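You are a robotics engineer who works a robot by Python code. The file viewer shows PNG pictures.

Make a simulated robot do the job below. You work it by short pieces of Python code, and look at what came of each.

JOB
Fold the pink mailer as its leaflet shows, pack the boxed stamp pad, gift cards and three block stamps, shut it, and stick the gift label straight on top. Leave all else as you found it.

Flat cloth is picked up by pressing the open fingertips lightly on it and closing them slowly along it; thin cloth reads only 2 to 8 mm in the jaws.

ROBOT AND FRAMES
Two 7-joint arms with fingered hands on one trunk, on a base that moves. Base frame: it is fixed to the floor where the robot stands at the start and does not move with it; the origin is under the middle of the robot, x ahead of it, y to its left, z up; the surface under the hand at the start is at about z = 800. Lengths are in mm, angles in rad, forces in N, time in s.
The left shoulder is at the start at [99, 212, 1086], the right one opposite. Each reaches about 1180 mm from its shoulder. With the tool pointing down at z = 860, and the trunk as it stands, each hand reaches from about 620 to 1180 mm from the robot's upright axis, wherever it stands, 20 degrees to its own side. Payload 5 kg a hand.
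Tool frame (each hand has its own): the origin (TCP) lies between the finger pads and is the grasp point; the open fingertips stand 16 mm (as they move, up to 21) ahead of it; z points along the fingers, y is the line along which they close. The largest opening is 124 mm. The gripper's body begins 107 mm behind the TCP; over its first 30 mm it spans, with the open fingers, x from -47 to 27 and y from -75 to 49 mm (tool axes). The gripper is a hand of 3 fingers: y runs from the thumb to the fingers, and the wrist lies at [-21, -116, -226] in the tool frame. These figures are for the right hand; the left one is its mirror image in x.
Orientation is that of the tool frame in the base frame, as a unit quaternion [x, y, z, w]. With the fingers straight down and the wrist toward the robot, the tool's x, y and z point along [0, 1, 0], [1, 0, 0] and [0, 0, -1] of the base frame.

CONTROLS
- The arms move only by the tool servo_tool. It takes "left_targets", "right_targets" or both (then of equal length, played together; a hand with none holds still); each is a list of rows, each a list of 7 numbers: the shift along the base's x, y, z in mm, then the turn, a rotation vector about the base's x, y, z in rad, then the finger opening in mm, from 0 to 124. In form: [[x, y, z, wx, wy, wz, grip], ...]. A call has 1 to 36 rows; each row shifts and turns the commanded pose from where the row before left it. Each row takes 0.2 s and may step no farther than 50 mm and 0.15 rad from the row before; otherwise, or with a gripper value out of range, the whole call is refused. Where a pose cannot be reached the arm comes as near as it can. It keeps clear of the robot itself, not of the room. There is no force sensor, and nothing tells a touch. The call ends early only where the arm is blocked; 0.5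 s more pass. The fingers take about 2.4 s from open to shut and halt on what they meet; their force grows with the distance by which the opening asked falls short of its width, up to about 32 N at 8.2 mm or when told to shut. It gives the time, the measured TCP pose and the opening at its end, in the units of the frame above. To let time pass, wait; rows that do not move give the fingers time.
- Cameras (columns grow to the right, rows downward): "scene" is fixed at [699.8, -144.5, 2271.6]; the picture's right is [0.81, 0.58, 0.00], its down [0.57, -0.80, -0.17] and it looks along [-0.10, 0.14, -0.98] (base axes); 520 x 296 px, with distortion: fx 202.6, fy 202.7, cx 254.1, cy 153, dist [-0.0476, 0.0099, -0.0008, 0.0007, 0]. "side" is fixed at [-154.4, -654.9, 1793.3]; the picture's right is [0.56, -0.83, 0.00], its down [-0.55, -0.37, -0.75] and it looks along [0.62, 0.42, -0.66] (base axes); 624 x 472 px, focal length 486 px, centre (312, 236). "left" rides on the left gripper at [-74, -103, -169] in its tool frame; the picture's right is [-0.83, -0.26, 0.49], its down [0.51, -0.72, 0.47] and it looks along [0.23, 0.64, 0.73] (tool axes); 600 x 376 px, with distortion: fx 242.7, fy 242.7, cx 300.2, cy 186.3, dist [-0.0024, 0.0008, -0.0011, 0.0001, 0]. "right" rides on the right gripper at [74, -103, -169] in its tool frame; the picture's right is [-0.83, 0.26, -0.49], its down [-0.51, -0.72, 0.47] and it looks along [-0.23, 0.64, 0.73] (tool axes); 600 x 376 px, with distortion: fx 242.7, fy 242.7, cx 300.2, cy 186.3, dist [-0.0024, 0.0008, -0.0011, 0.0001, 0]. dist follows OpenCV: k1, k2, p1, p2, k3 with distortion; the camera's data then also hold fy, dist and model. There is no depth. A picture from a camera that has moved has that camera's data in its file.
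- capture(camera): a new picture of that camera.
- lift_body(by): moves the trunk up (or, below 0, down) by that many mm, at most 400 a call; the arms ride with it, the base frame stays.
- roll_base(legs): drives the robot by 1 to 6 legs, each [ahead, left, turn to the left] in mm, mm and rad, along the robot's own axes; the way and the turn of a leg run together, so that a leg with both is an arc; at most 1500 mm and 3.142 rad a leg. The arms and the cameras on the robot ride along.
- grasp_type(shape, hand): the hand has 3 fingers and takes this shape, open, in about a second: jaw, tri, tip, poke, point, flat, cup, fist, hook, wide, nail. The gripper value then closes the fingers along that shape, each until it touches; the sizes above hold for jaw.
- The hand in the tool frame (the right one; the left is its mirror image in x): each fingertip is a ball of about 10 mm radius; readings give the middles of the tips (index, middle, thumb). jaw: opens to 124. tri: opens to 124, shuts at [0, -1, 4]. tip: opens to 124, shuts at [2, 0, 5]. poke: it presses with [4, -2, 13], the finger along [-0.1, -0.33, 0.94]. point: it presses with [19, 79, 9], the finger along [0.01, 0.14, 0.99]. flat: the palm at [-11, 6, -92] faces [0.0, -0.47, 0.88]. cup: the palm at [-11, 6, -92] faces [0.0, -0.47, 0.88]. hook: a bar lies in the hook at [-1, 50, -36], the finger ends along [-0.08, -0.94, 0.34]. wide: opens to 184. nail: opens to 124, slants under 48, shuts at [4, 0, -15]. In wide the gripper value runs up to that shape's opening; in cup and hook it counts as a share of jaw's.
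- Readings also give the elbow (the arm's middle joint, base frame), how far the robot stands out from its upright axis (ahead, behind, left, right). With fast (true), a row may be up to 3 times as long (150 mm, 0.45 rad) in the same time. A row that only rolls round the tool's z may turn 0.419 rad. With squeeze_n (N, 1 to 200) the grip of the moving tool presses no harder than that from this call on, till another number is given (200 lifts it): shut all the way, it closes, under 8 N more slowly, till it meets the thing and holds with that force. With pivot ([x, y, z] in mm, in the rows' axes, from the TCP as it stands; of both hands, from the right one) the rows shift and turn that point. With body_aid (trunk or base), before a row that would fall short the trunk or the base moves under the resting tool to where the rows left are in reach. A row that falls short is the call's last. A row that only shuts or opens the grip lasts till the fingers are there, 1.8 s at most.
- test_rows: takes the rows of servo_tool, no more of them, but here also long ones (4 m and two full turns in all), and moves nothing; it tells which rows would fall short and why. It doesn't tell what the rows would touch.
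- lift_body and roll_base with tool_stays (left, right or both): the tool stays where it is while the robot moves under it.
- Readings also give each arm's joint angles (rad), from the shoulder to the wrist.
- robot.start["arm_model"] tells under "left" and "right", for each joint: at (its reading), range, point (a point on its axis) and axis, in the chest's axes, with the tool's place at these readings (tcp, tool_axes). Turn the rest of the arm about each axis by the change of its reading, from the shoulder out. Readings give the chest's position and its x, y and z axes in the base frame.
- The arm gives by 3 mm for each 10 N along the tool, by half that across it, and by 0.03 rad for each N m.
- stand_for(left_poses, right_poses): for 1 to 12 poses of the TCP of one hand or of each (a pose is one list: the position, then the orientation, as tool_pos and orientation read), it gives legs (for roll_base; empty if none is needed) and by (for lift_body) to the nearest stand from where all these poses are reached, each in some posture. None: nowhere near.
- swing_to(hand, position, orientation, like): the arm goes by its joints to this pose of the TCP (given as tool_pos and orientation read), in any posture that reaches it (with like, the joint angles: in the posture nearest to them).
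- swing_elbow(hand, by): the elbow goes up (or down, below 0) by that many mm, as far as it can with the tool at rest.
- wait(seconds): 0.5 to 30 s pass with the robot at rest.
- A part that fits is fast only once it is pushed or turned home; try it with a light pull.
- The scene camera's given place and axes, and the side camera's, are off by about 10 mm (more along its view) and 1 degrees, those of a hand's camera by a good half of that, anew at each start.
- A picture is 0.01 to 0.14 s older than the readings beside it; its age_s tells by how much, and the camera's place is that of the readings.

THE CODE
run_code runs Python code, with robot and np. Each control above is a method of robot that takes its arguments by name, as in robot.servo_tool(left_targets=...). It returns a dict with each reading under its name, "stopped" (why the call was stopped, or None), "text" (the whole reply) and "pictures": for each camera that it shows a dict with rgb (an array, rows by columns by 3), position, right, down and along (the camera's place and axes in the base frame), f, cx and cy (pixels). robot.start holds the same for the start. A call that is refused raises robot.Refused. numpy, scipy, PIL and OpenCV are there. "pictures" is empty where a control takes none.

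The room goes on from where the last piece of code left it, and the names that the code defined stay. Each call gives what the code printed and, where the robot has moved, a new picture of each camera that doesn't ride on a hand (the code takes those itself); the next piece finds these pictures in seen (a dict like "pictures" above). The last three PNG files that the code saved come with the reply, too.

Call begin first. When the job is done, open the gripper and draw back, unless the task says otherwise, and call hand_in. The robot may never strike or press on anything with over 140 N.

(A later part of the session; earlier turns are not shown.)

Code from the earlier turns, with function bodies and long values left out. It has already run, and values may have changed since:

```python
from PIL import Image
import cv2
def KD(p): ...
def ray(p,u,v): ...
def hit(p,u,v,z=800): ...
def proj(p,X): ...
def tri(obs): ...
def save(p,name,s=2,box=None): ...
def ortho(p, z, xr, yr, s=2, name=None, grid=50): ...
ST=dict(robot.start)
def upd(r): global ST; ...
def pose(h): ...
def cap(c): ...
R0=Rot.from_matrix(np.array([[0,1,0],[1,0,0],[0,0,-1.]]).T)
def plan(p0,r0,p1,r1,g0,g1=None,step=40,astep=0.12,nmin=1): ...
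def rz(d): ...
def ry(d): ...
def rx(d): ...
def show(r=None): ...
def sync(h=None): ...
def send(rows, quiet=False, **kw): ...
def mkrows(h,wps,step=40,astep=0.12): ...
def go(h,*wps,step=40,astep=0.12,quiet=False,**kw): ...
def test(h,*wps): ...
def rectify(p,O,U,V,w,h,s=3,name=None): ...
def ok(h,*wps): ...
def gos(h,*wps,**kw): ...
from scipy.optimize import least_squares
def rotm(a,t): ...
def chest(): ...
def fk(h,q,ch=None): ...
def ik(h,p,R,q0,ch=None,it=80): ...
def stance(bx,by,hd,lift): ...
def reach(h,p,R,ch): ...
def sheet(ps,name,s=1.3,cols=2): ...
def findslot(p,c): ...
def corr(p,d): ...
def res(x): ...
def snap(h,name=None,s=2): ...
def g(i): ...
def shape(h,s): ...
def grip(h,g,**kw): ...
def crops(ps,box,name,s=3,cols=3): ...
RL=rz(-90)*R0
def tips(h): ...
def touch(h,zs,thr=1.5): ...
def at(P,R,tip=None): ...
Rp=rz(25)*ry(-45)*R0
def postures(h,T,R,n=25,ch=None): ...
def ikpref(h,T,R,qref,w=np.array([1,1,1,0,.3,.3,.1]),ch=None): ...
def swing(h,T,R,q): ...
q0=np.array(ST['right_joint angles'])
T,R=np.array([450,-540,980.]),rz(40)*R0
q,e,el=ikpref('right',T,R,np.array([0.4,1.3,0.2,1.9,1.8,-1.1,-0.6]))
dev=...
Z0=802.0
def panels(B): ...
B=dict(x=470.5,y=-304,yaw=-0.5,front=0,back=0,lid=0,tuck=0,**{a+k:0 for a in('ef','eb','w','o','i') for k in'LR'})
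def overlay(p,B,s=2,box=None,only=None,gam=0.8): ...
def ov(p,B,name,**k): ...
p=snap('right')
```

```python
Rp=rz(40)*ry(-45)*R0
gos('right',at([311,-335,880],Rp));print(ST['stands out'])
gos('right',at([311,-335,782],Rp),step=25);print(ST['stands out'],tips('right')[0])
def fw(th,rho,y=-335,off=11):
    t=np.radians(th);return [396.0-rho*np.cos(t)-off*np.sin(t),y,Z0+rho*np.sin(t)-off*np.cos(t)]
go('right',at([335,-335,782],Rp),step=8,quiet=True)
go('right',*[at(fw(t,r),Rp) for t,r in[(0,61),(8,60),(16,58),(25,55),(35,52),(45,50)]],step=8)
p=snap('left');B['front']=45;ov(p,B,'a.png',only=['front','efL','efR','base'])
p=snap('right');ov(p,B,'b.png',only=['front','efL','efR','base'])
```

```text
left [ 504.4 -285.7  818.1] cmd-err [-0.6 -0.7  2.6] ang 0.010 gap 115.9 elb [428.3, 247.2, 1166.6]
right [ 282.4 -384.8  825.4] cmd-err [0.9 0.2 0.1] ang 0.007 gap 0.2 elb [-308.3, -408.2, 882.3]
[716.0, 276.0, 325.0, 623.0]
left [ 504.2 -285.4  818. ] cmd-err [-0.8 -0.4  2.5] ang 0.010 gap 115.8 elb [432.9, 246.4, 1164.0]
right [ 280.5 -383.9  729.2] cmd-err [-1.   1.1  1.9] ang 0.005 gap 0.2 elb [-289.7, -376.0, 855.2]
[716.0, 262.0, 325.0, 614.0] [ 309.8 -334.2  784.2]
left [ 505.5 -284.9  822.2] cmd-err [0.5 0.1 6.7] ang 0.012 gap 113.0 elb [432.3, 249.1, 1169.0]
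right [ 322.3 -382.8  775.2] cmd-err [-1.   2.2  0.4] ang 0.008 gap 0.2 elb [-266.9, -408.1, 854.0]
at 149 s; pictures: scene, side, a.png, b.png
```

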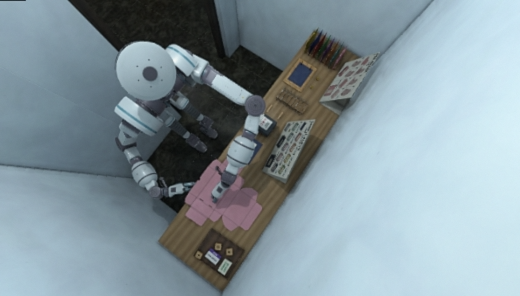

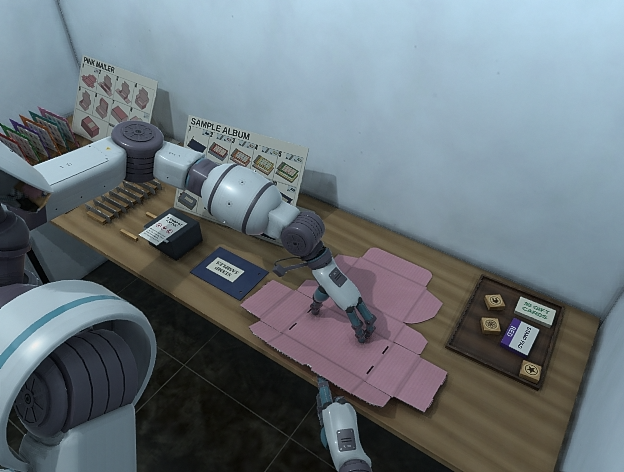

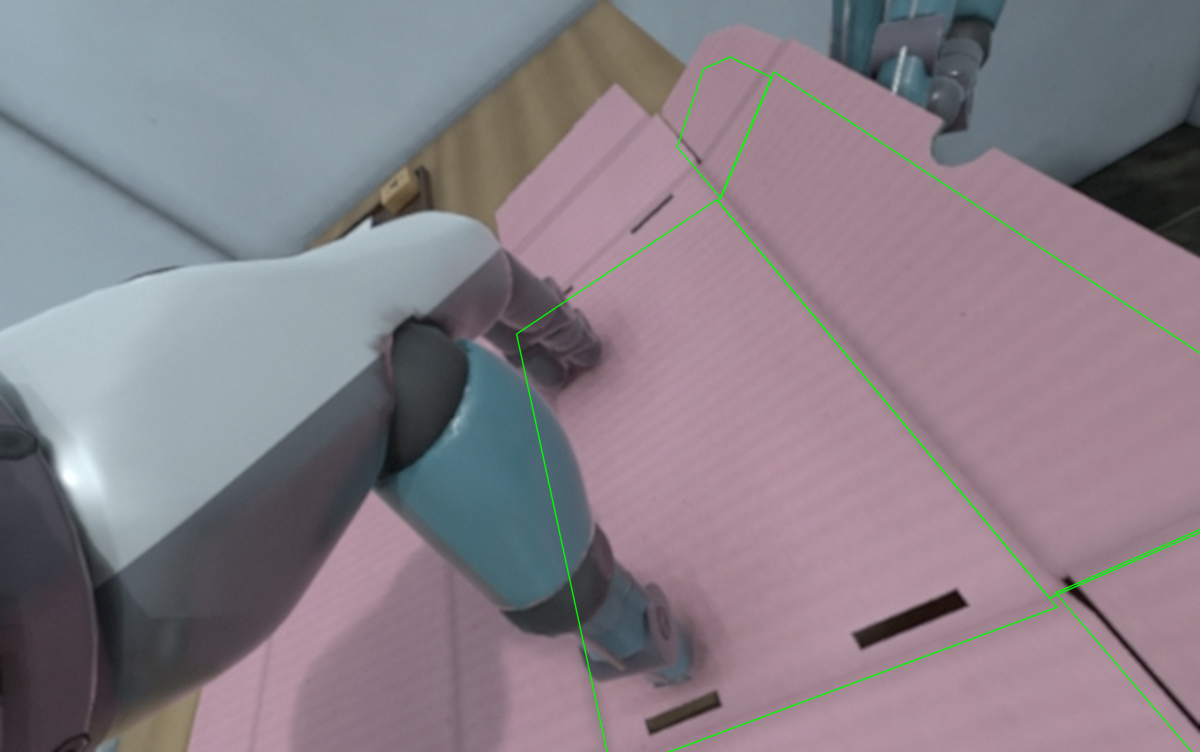

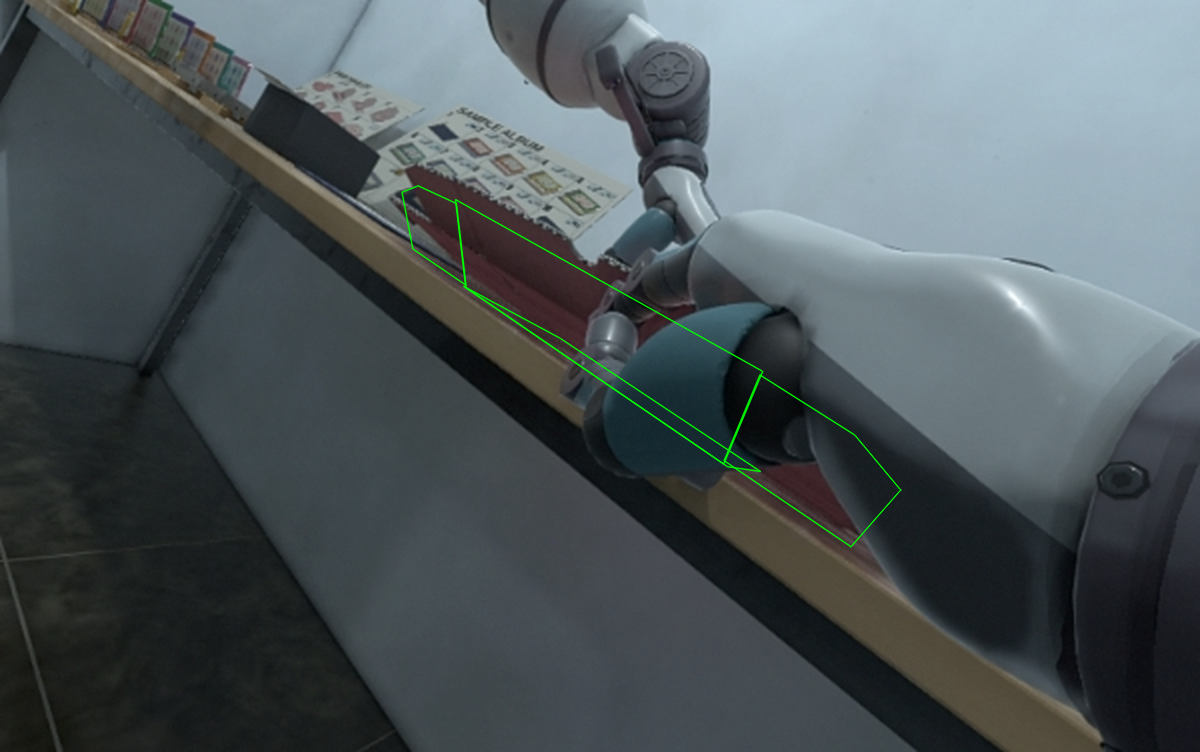

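```python
go('right',*[at(fw(t,r),Rp) for t,r in[(35,52),(25,55),(16,58),(8,60),(0,61)]],at([333,-335,784],Rp),step=8)
go('left',([505,-285,835],),([466,-295,835],),([466,-295,824],),([466,-295,813],None,None,4))
p=snap('left');B['front']=0;ov(p,B,'a.png')
p=snap('right');ov(p,B,'b.png',only=['front','efL','efR','base'])
```

```text
left [ 503.3 -284.8  817.8] cmd-err [-1.7  0.2  2.3] ang 0.012 gap 113.6 elb [430.3, 248.3, 1166.7]
right [ 302.9 -384.1  730.2] cmd-err [-0.6  0.9  0.9] ang 0.003 gap 119.3 elb [-277.9, -389.3, 847.5]
left [ 466.1 -295.4  817.5] cmd-err [ 0.1 -0.4  4.5] ang 0.015 gap 116.4 elb [429.7, 244.9, 1171.6]
right [ 302.9 -383.7  730.1] cmd-err [-0.6  1.3  0.8] ang 0.003 gap 119.3 elb [-277.5, -388.7, 847.5]
at 157 s; pictures: scene, side, a.png, b.png
```

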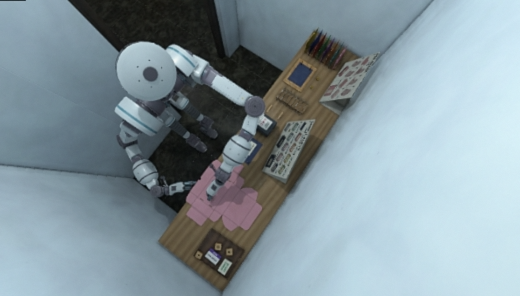

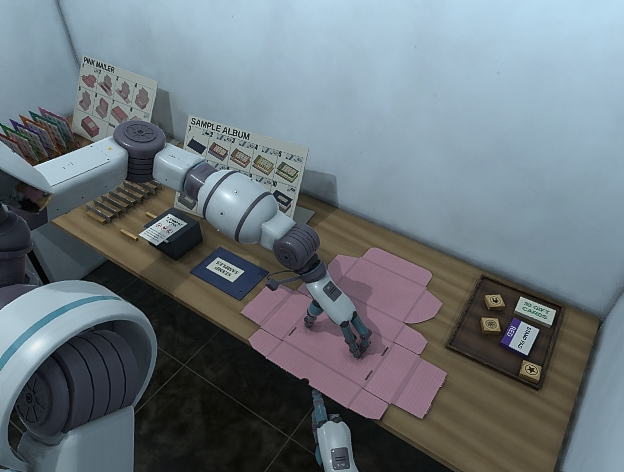

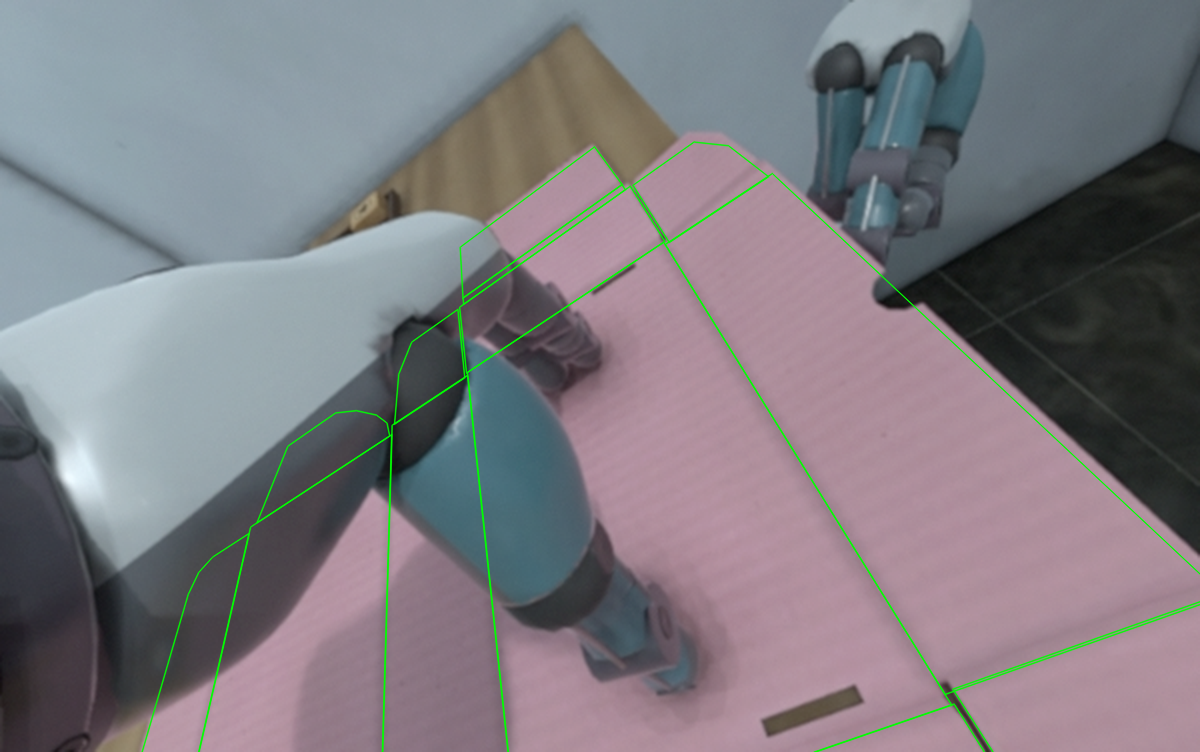

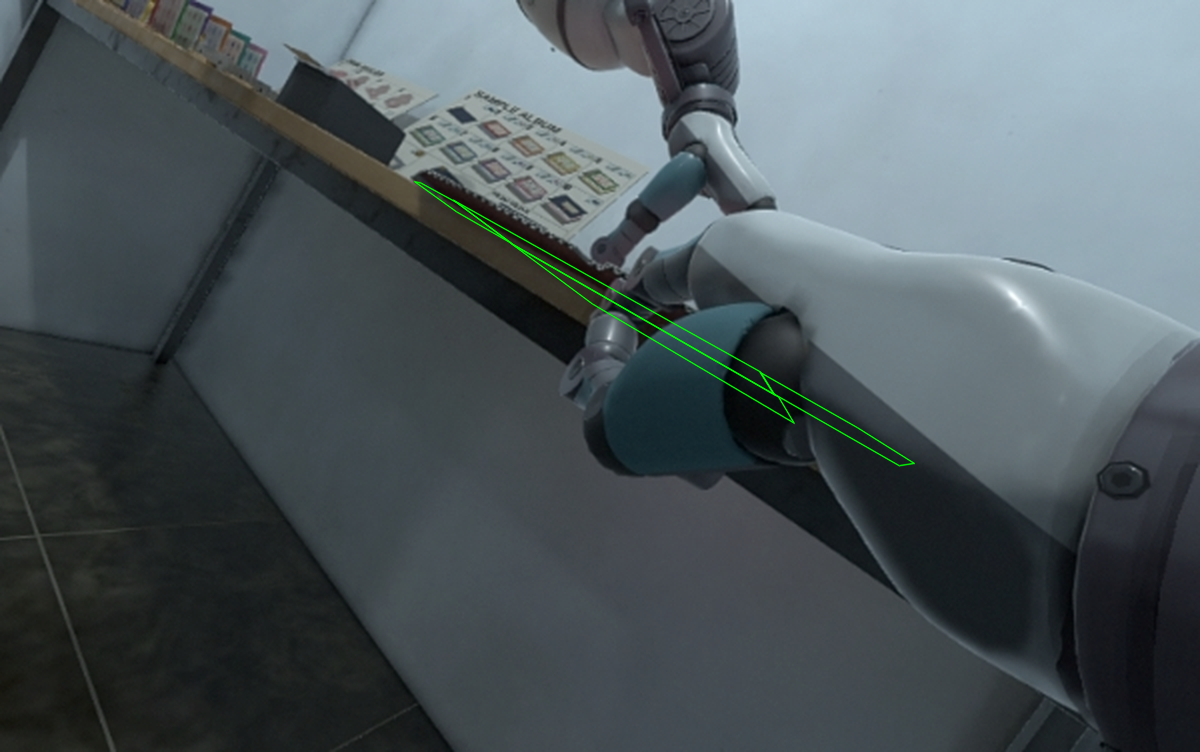

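```python
go('right',*[at(fw(t,r),Rp) for t,r in[(0,61),(8,60),(16,58),(25,55),(35,52),(45,50),(60,50),(75,50),(90,50),(100,50)]],step=8)
p=snap('left');B['front']=100;a=overlay(p,B,only=['front','efL','efR','base'],s=1.5)
p=snap('right');b=overlay(p,B,only=['front','efL','efR','base'],s=1.5)
Image.fromarray(np.hstack([a,b])).save('a.png')
go('right',*[at(fw(t,r),Rp) for t,r in[(85,50),(70,50),(55,50),(40,52)]],step=8,quiet=True)
p1=snap('left');B['front']=70;a=overlay(p1,B,only=['front','efL','efR','base'],s=1.5)
p2=snap('right');b=overlay(p2,B,only=['front','efL','efR','base'],s=1.5)
Image.fromarray(np.hstack([a,b])).save('b.png')
```

```text
left [ 467.9 -295.7  818.8] cmd-err [ 1.9 -0.7  5.8] ang 0.019 gap 117.5 elb [432.1, 243.5, 1172.2]
right [ 361.9 -383.7  799. ] cmd-err [-2.4  1.3  0.6] ang 0.011 gap 0.0 elb [-233.6, -439.9, 851.1]
at 166 s; pictures: scene, side, a.png, b.png
```

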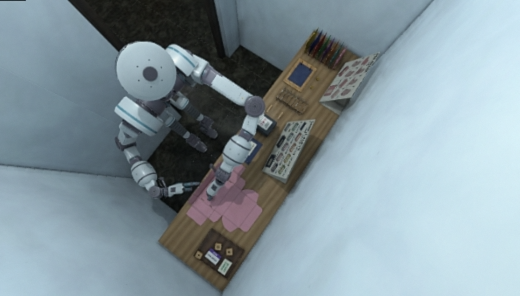

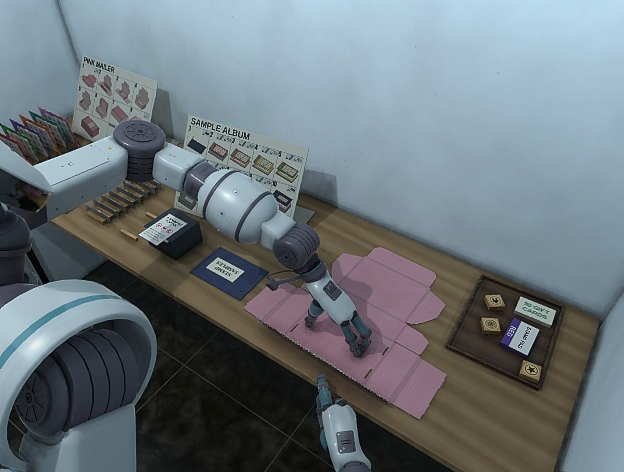

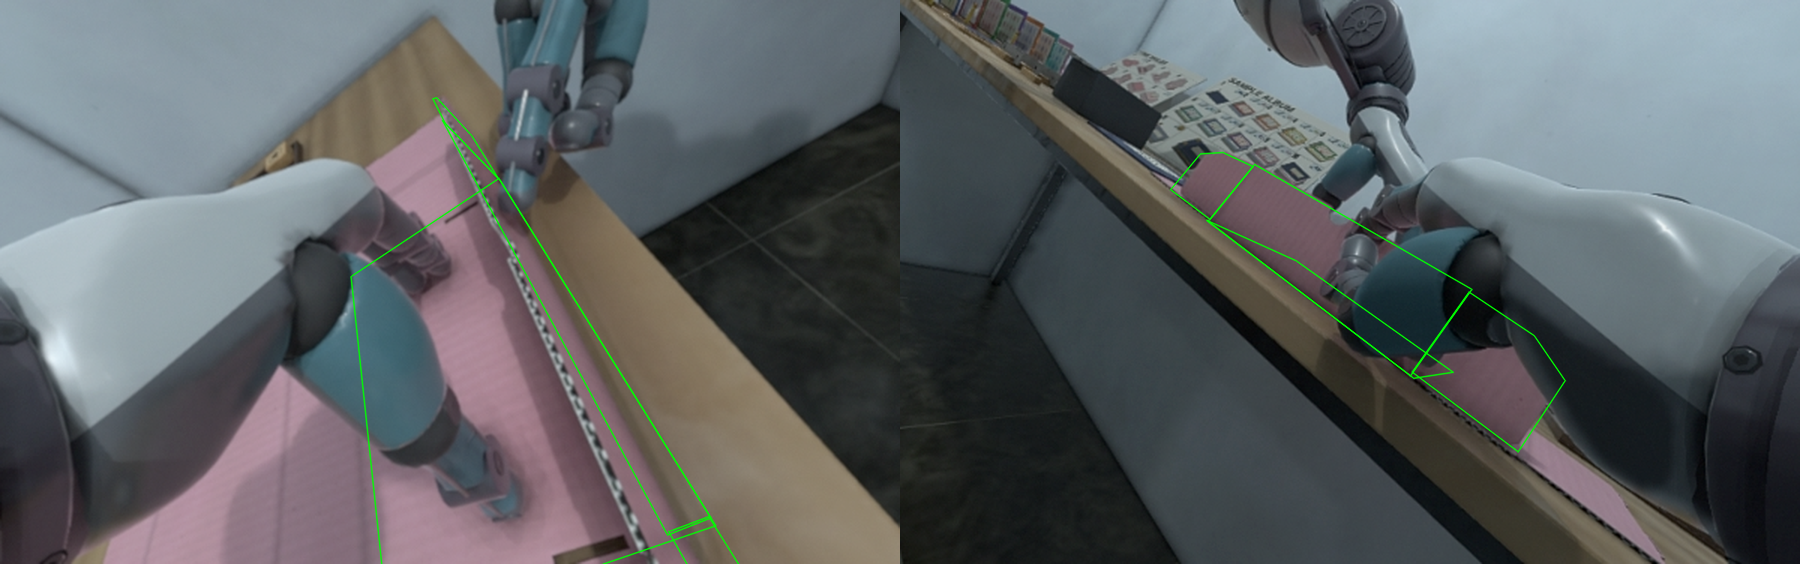

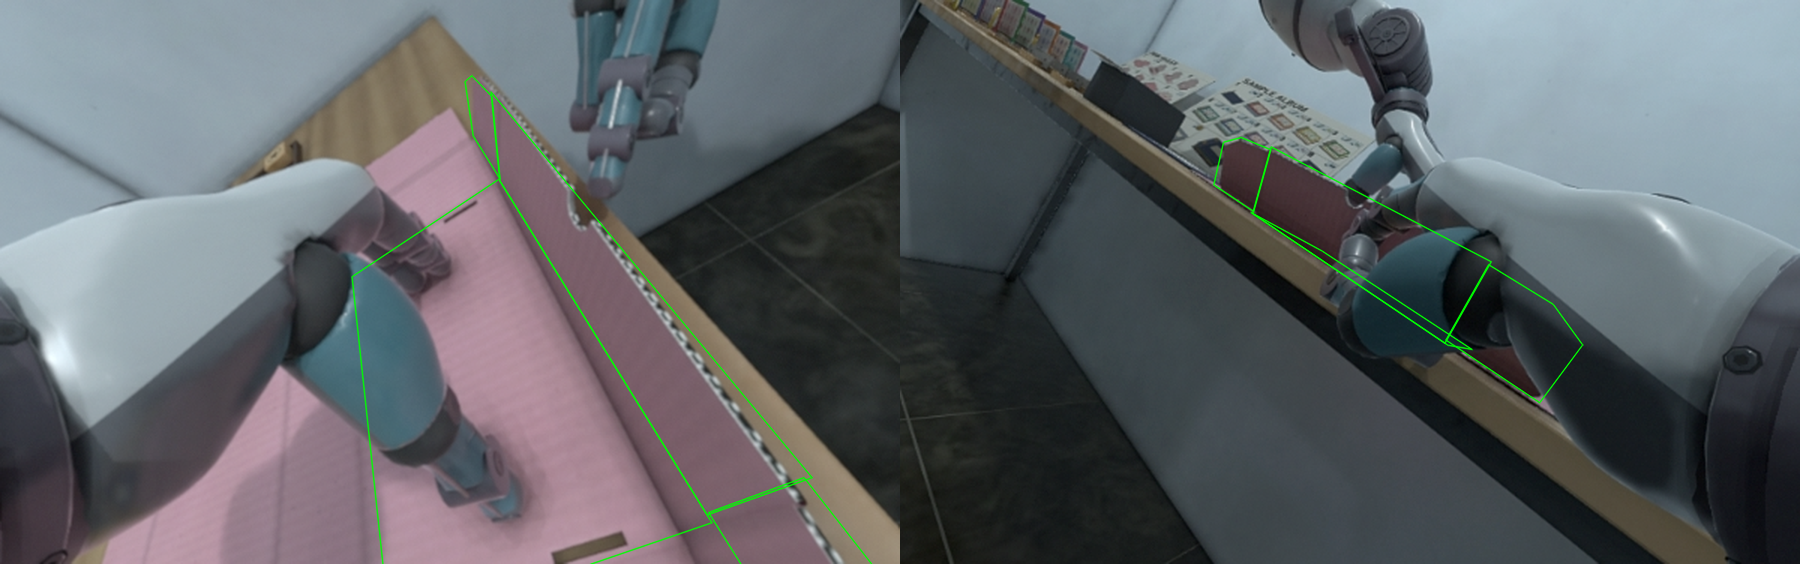

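```python
def fit(B,keys,obs,prior=0.02):
    # obs: (p,panel,local(2) or (a,b) line,(u,v))
    x0=np.array([B.get(k,0.) for k in keys],float)
    def f(x):
        b=dict(B);b.update(zip(keys,x));P=panels(b);r=[]
        for p,n,l,uv in obs:
            _,R,o=P[n];l=np.array(l,float)
            if l.ndim==1: r+=list(proj(p,o+R.apply([l[0],l[1],0]))[0]-uv)
            else:
                a,c=proj(p,o+R.apply(np.c_[l,[0,0]]));d=(c-a)/np.linalg.norm(c-a);e=np.array(uv)-a;r.append(d[0]*e[1]-d[1]*e[0])
        return np.r_[r,prior*(x-x0)]
    s=least_squares(f,x0);B.update(zip(keys,map(float,s.x)))
    print({k:round(B[k],1) for k in keys},'res',s.fun[:-len(keys)]);return B
def px(u,v,s,ox=0,oy=0): return ((u+0.5)/s-0.5+ox,(v+0.5)/s-0.5+oy)
FL,FR,BL,BR=(-39,109.3),(-39,-109.3),(39,109.3),(39,-109.3)
TOPF=[(-67.5,-100),(-67.5,100)]
fit(B,['x','y','yaw','front'],[(p1,'base',FL,px(589,549,1.5)),(p1,'base',FR,px(460,212,1.5)),(p1,'front',TOPF,px(608,245,1.5)),(p1,'front',TOPF,px(790,485,1.5)),(p1,'front',TOPF,px(530,135,1.5))])
ov(p1,B,'a.png')
```

```text
{'x': 477.4, 'y': -303.6, 'yaw': -2.4, 'front': 64.2} res [ 0.2 -0.1 -0.3  0.3  1.4 -0.6 -0.6]
at 166 s; pictures: a.png
```

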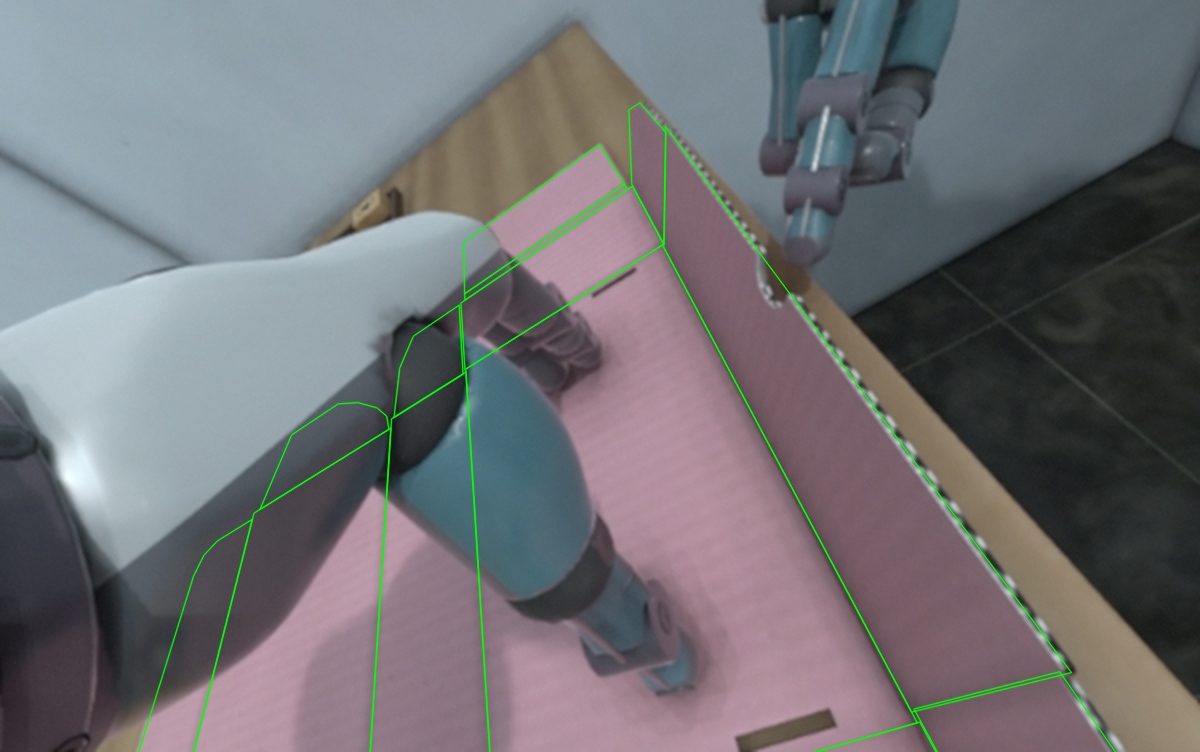

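```python
def onp(n,a,b,off=11,**ang):
    bb=dict(B);bb.update(ang);_,R,o=panels(bb)[n];return o+R.apply([a,b,-off])
go('left',([466,-295,828],),([474,-295,828],),([474,-295,822],),([474,-295,810],None,None,4))
go('right',*[at(onp('front',-50,-25,front=t),Rp) for t in(55,70,85,100,112,122)],step=8)
p=snap('left');B['front']=122;a=overlay(p,B,only=['front','efL','efR','base'],s=1.5)
go('right',*[at(onp('front',-50,-25,front=t),Rp) for t in(105,90,75,60)],step=8,quiet=True)
p1=snap('left');B['front']=90;b=overlay(p1,B,only=['front','efL','efR','base'],s=1.5)
Image.fromarray(np.hstack([a,b])).save('b.png')
```

```text
left [ 473.4 -294.7  816.7] cmd-err [-0.6  0.3  6.7] ang 0.021 gap 117.2 elb [431.8, 244.6, 1165.3]
right [ 317.6 -383.9  773.3] cmd-err [-2.   1.1  1. ] ang 0.001 gap 119.1 elb [-270.0, -406.4, 853.2]
left [ 475.2 -295.4  816.1] cmd-err [ 1.2 -0.4  6.1] ang 0.019 gap 114.4 elb [433.1, 242.3, 1171.0]
right [ 388.5 -375.4  797.8] cmd-err [-1.3  0.7  2.3] ang 0.012 gap 0.1 elb [-212.0, -440.1, 843.7]
at 174 s; pictures: scene, side, b.png
```

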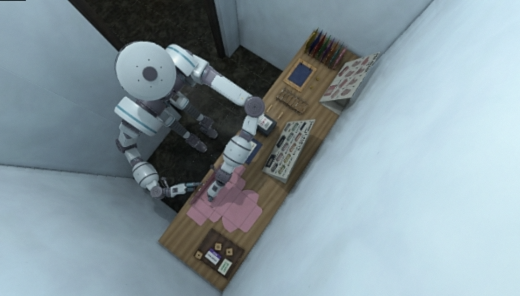

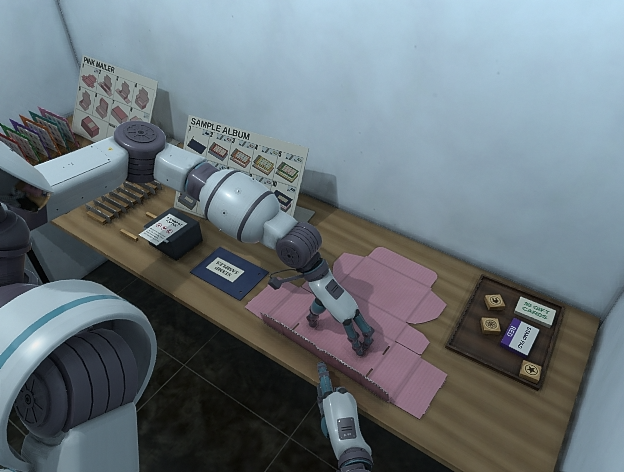

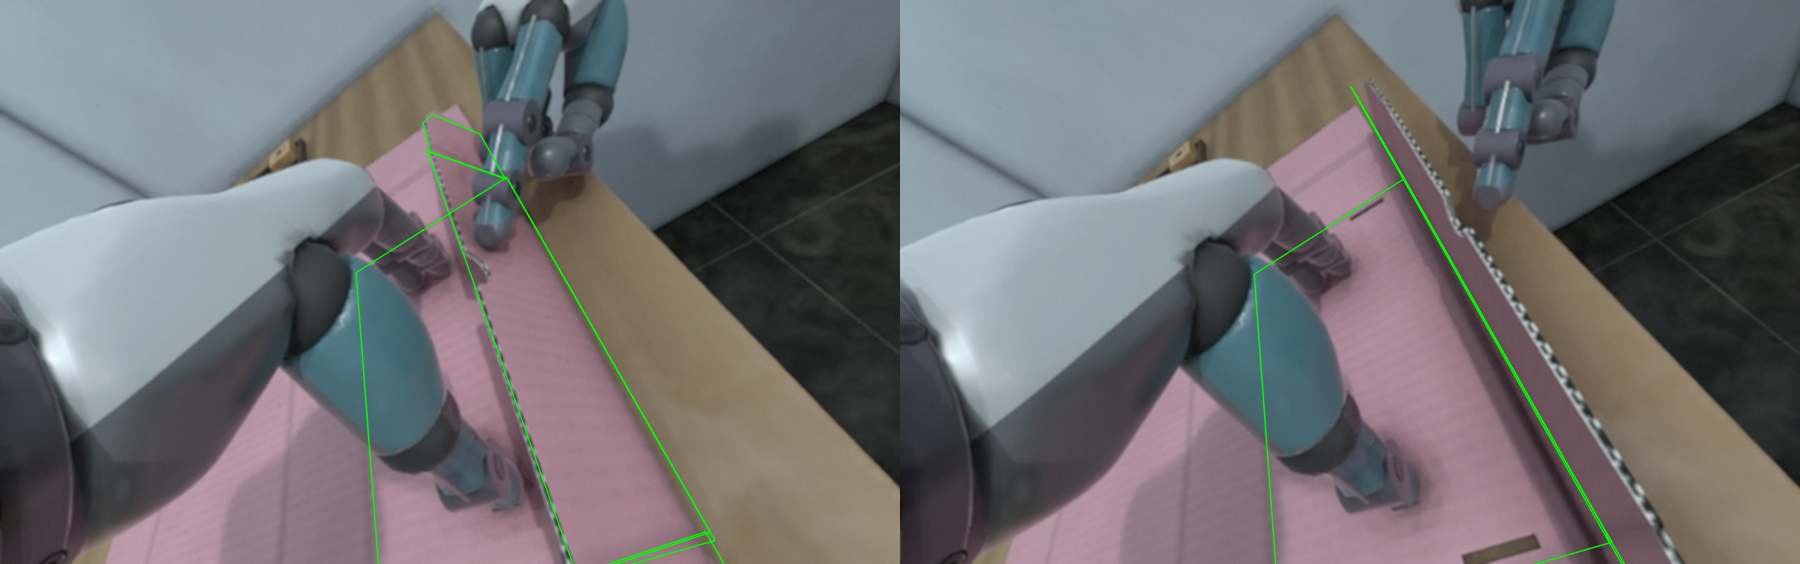

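```python
fit(B,['x','y','yaw','front'],[(p1,'base',FL,px(601,549,1.5)),(p1,'base',FR,px(467,209,1.5)),(p1,'front',TOPF,px(580,245,1.5)),(p1,'front',TOPF,px(776,555,1.5)),(p1,'front',TOPF,px(510,135,1.5))])
go('left',([474,-295,828],),([482,-295,828],),([482,-295,822],),([482,-295,811],None,None,4),quiet=True)
go('right',*[at(onp('front',-50,-25,front=t),Rp) for t in(70,85,100,112,122,132,140)],step=8)
upd(robot.wait(seconds=2))
p=snap('left');B['front']=140;a=overlay(p,B,only=['front','efL','efR','base'],s=1.5)
go('right',*[at(onp('front',-50,-25,front=t),Rp) for t in(125,105,90,75,60)],step=8,quiet=True)
p1=snap('left');B['front']=90;b=overlay(p1,B,only=['front','efL','efR','base'],s=1.5)
upd(robot.wait(seconds=20));p2=snap('left');c=overlay(p2,None,s=1.5)
Image.fromarray(np.vstack([np.hstack([a,b]),np.hstack([overlay(p1,None,s=1.5),c])])).save('b.png')
```

```text
{'x': 478.1, 'y': -304.8, 'yaw': -3.4, 'front': 78.5} res [-0.4  0.5  0.3 -1.4 -0.4  0.4 -0.4]
left [ 482.3 -295.1  815.6] cmd-err [ 0.3 -0.1  4.6] ang 0.021 gap 123.9 elb [431.1, 239.1, 1167.3]
right [ 402.  -376.1  790.1] cmd-err [-2.1  1.1  2.3] ang 0.013 gap 0.0 elb [-199.4, -443.9, 841.9]
at 205 s; pictures: scene, side, b.png
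```

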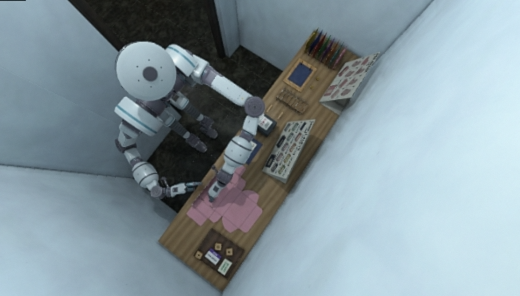

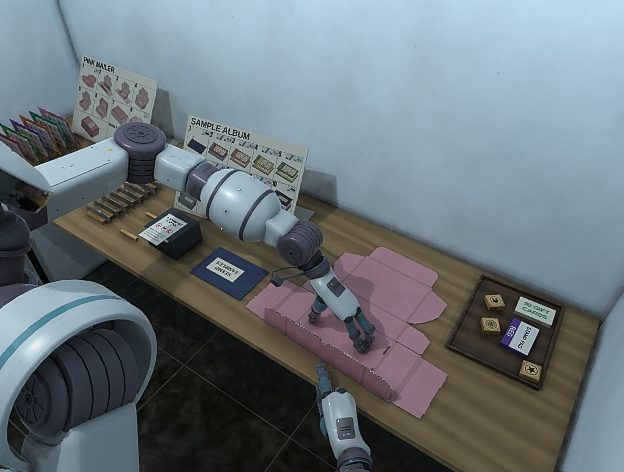

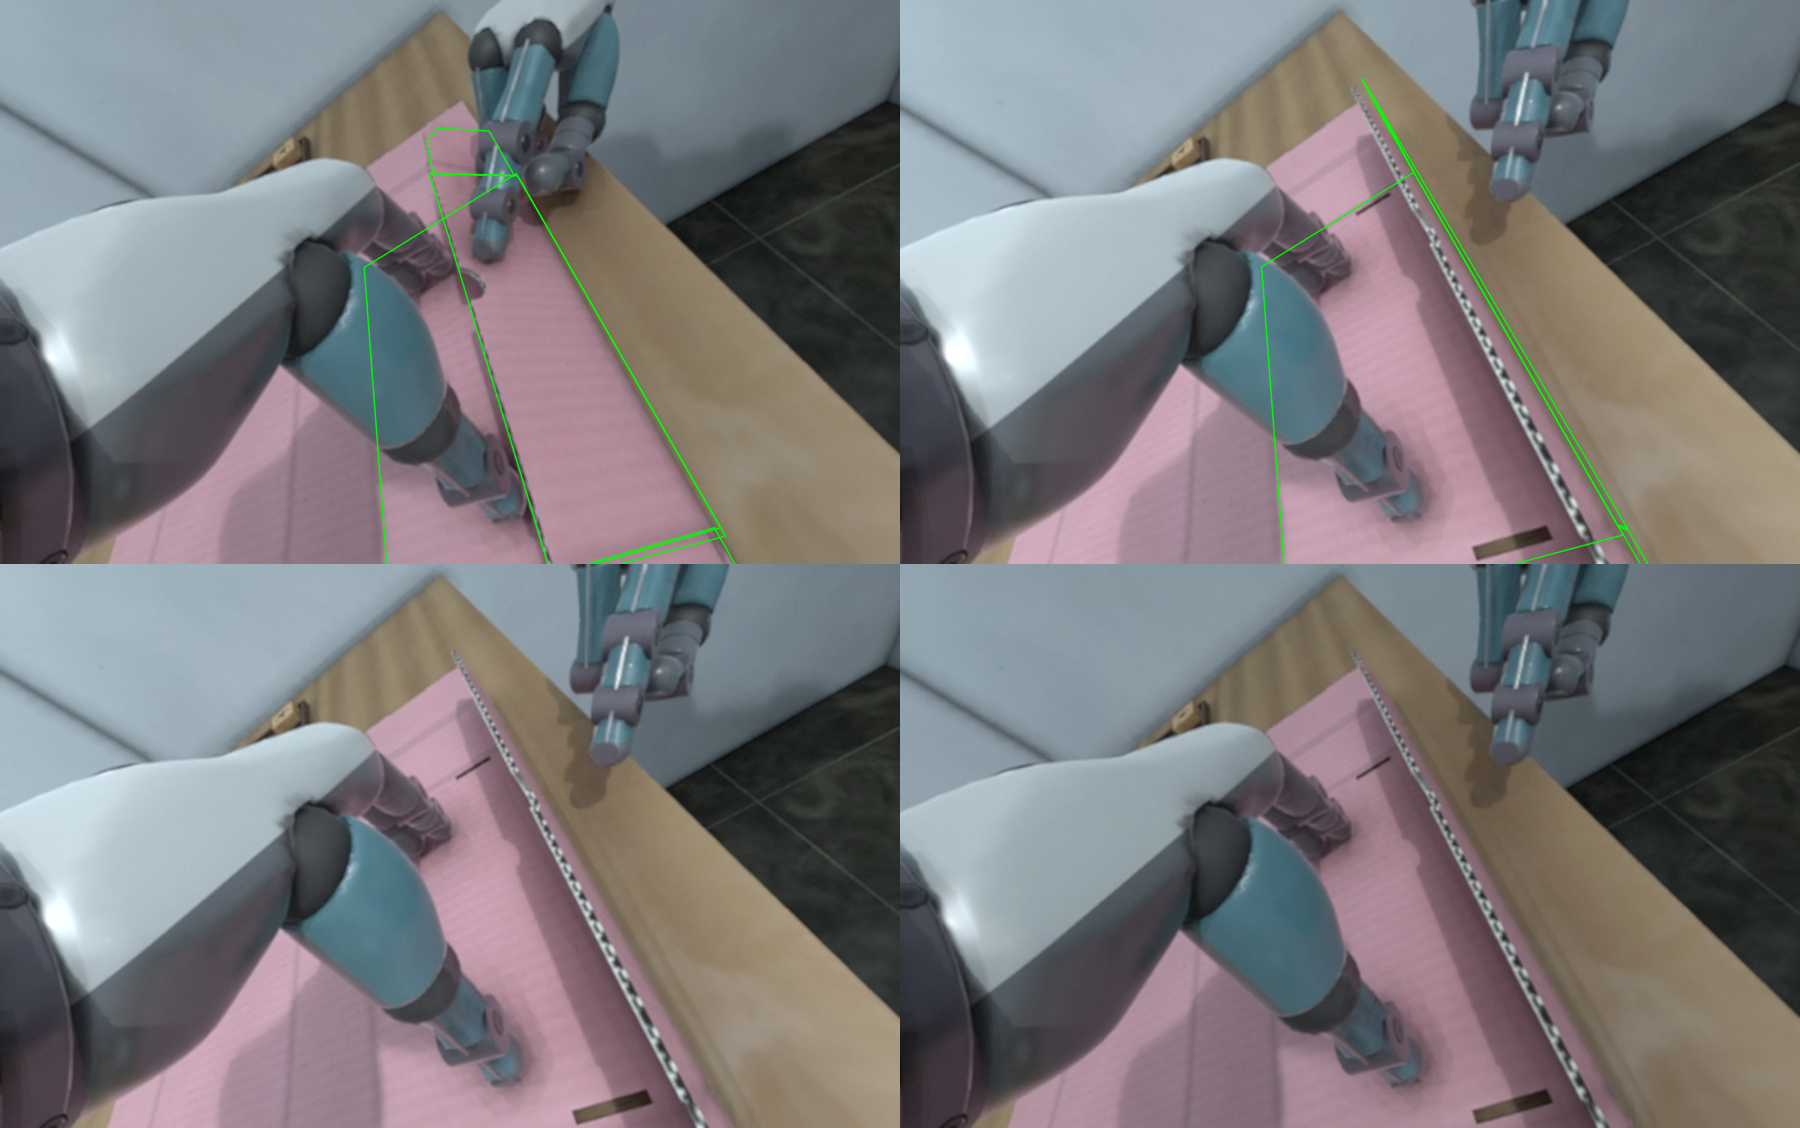

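```python
fit(B,['x','y','yaw','front'],[(p2,'base',FL,px(612,543,1.5)),(p2,'base',FR,px(473,204,1.5)),(p2,'front',TOPF,px(545,255,1.5)),(p2,'front',TOPF,px(696,548,1.5)),(p2,'front',TOPF,px(505,180,1.5))])
gos('right',at([330,-335,840],Rp),at([306,-335,800],Rp),at([306,-335,780],Rp),step=20)
RL2=rz(-87)*R0
go('left',([482,-300,826],RL2),([440,-300,826],None,None,10),([380,-300,826],None,None,5))
p=snap('left');B['x']-=46;B['yaw']=0;ov(p,B,'a.png');print(tips('left'))
```

```text
{'x': 480.1, 'y': -304.7, 'yaw': -3.8, 'front': 94.4} res [-0.5  0.3  0.7 -0.8 -0.8  0.6 -0.3]
left [ 482.1 -295.8  816.4] cmd-err [ 0.1 -0.8  5.4] ang 0.023 gap 117.6 elb [431.1, 239.1, 1167.3]
right [ 274.2 -385.1  725.7] cmd-err [-2.3 -0.1  0.4] ang 0.006 gap 0.0 elb [-296.1, -372.0, 856.0]
left [ 379.4 -300.2  825. ] cmd-err [-0.6 -0.2 -1. ] ang 0.004 gap 121.9 elb [434.0, 237.4, 1181.2]
right [ 274.3 -385.3  725.8] cmd-err [-2.2 -0.3  0.5] ang 0.004 gap 0.0 elb [-299.1, -373.2, 858.9]
[[ 374.7 -372.   821.4]
 [ 398.1 -370.3  820.2]
 [ 375.3 -227.2  822.5]]
at 213 s; pictures: scene, side, a.png
```

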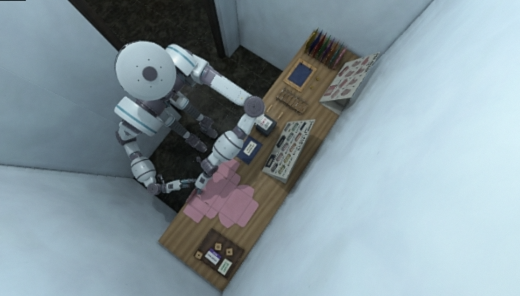

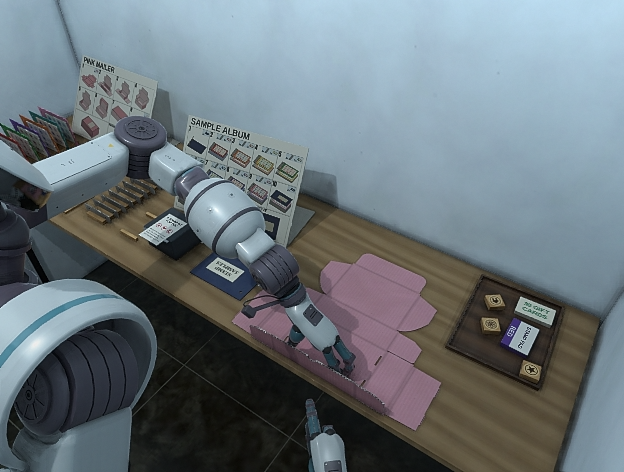

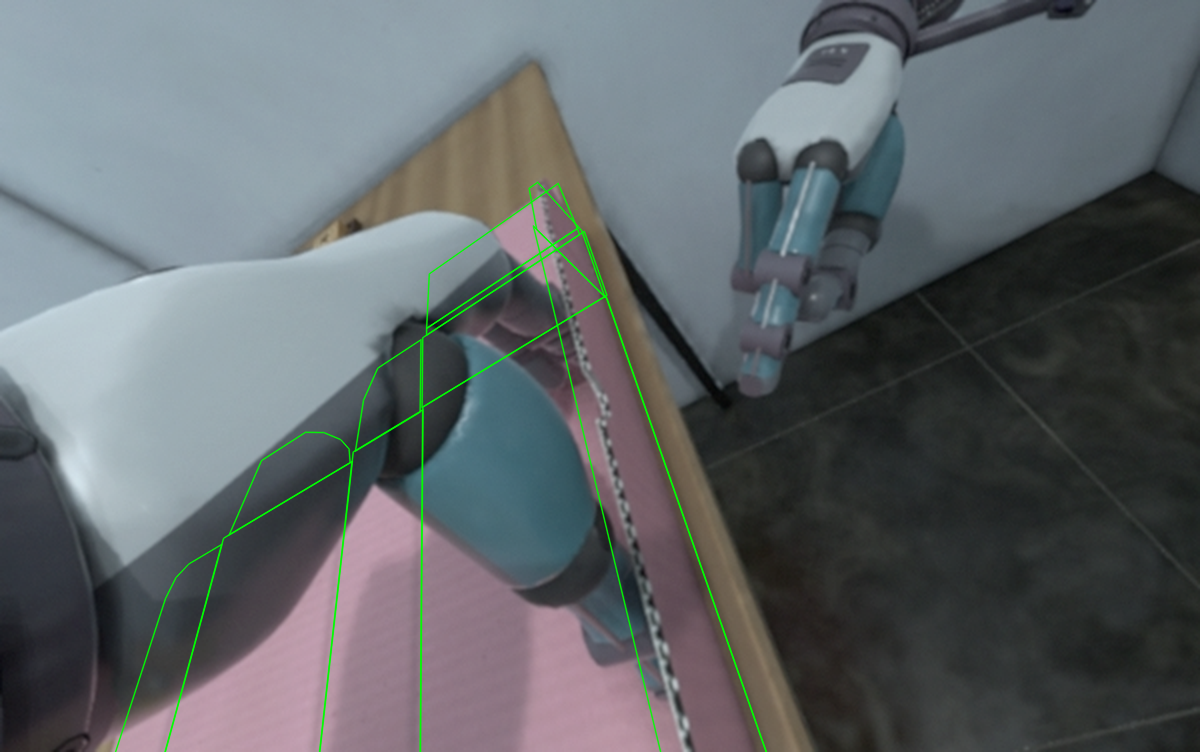

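```python
gos('left',([350,-300,826],None,None,5),([375,-300,826],None,None,15),([400,-290,900],RL),([500,-200,930],rz(-60)*ry(15)*R0))
p=snap('left');B['x']-=30;ov(p,B,'a.png');p1=p
```

```text
left [ 498.9 -200.   930. ] cmd-err [-1.1  0.   0. ] ang 0.006 gap 121.9 elb [425.7, 280.8, 1302.9]
right [ 274.2 -385.3  726. ] cmd-err [-2.3 -0.3  0.7] ang 0.004 gap 0.0 elb [-298.6, -378.2, 859.8]
at 217 s; pictures: scene, side, a.png
```

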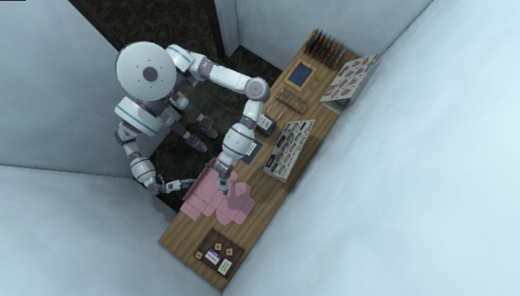

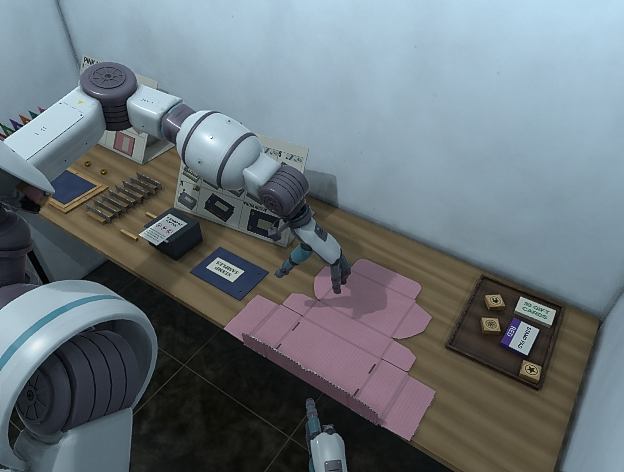

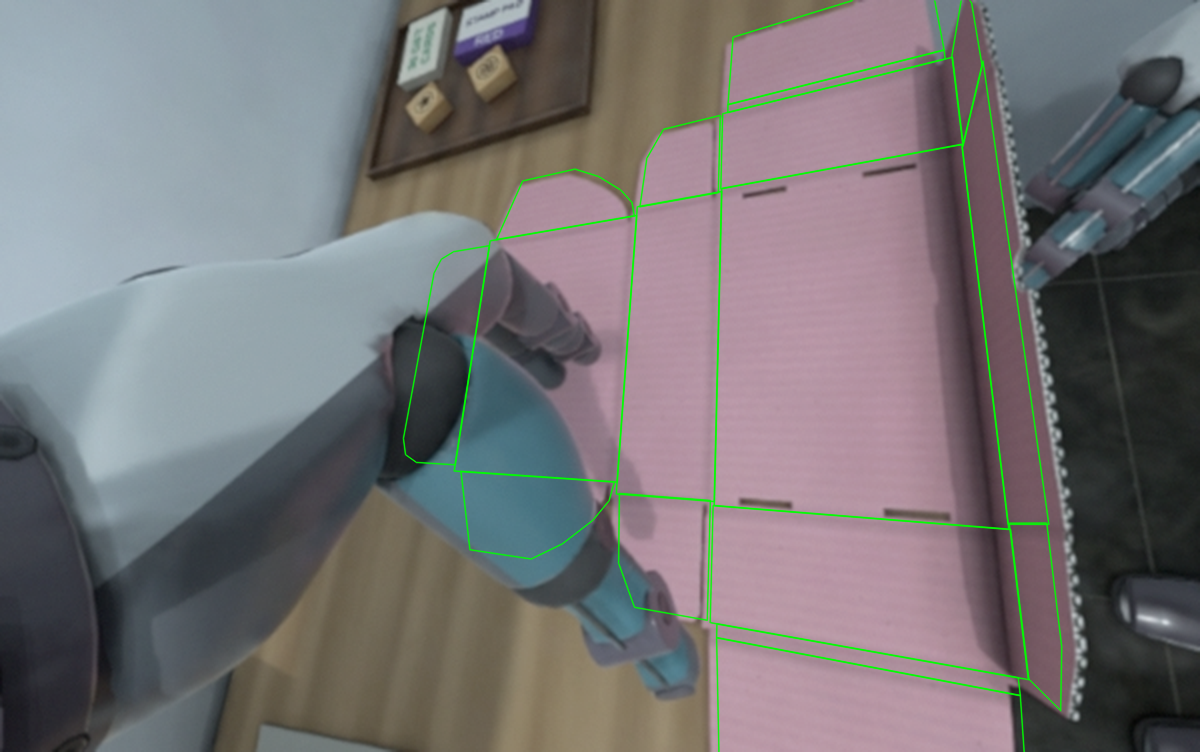

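```python
fit(B,['x','y','yaw','front'],[(p1,'base',FL,px(917,514,2)),(p1,'base',FR,px(890,170,2)),(p1,'base',BL,px(765,503,2)),(p1,'base',BR,px(765,191,2)),(p1,'front',TOPF,px(1012,180,2)),(p1,'front',TOPF,px(1065,500,2))])
FT=np.array([[-8.4,71.6,4.0],[15.8,72.3,4.6],[0.5,-72.2,2.7]])
Rl=ry(45)*RL
f=Rl.apply(FT);lev=np.degrees(np.arctan2(f[2,2]-f[1,2],f[2,1]-f[1,1]));Rl=rx(-lev)*Rl
f=Rl.apply(FT);print(lev,f)
xb=B['x']+74.3
T=np.array([xb+48,B['y'],812.5])-[f[1,0],0,f[1,2]]
print(T)
gos('left',([520,-290,900],ry(20)*RL),(T+[0,0,50],Rl));print(ST['left_joint angles'])
gos('left',(T+[0,0,10],Rl),step=15)
touch('left',T[2]+np.array([5,2,0,-2,-4,-6]),thr=3.5)
p=snap('left');ov(p,B,'a.png')
```

```text
{'x': 408.2, 'y': -302.1, 'yaw': 0.2, 'front': 86.3} res [ 0.1  0.2 -0.5 -0.6  0.6  0.3 -0.4 -0.   0.8 -0.7]
4.811115965519438 [[ -8.8 -71.1   9.1]
 [  7.9 -73.3  -8.3]
 [ -1.6  71.8  -8.3]]
[ 522.6 -302.1  820.8]
left [ 520.2 -301.3  871.1] cmd-err [-2.4  0.8  0.3] ang 0.003 gap 121.9 elb [403.2, 155.4, 1072.6]
right [ 274.3 -385.3  726. ] cmd-err [-2.2 -0.3  0.7] ang 0.004 gap 0.0 elb [-297.8, -376.3, 859.1]
[1.712, -0.044, -1.457, 0.88, 2.267, -1.328, -0.609]
left [ 521.3 -301.4  831.9] cmd-err [-1.3  0.7  1.1] ang 0.003 gap 121.9 elb [402.4, 142.5, 1055.9]
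right [ 274.3 -385.3  725.9] cmd-err [-2.2 -0.3  0.6] ang 0.004 gap 0.0 elb [-297.4, -378.1, 859.9]
 z 825.8102677542743 err 1.6 [837.1 819.7 819.4]
 z 822.8102677542743 err 0.7 [833.2 815.8 815.5]
 z 820.8102677542743 err 2.1 [832.7 815.3 814.8]
 z 818.8102677542743 err 2.3 [831.2 813.7 813.1]
 z 816.8102677542743 err 4.0 [831.1 813.7 812.6]
 z 814.8102677542743 err 6.0 [830.9 814.2 813.3]
at 225 s; pictures: scene, side, a.png
```

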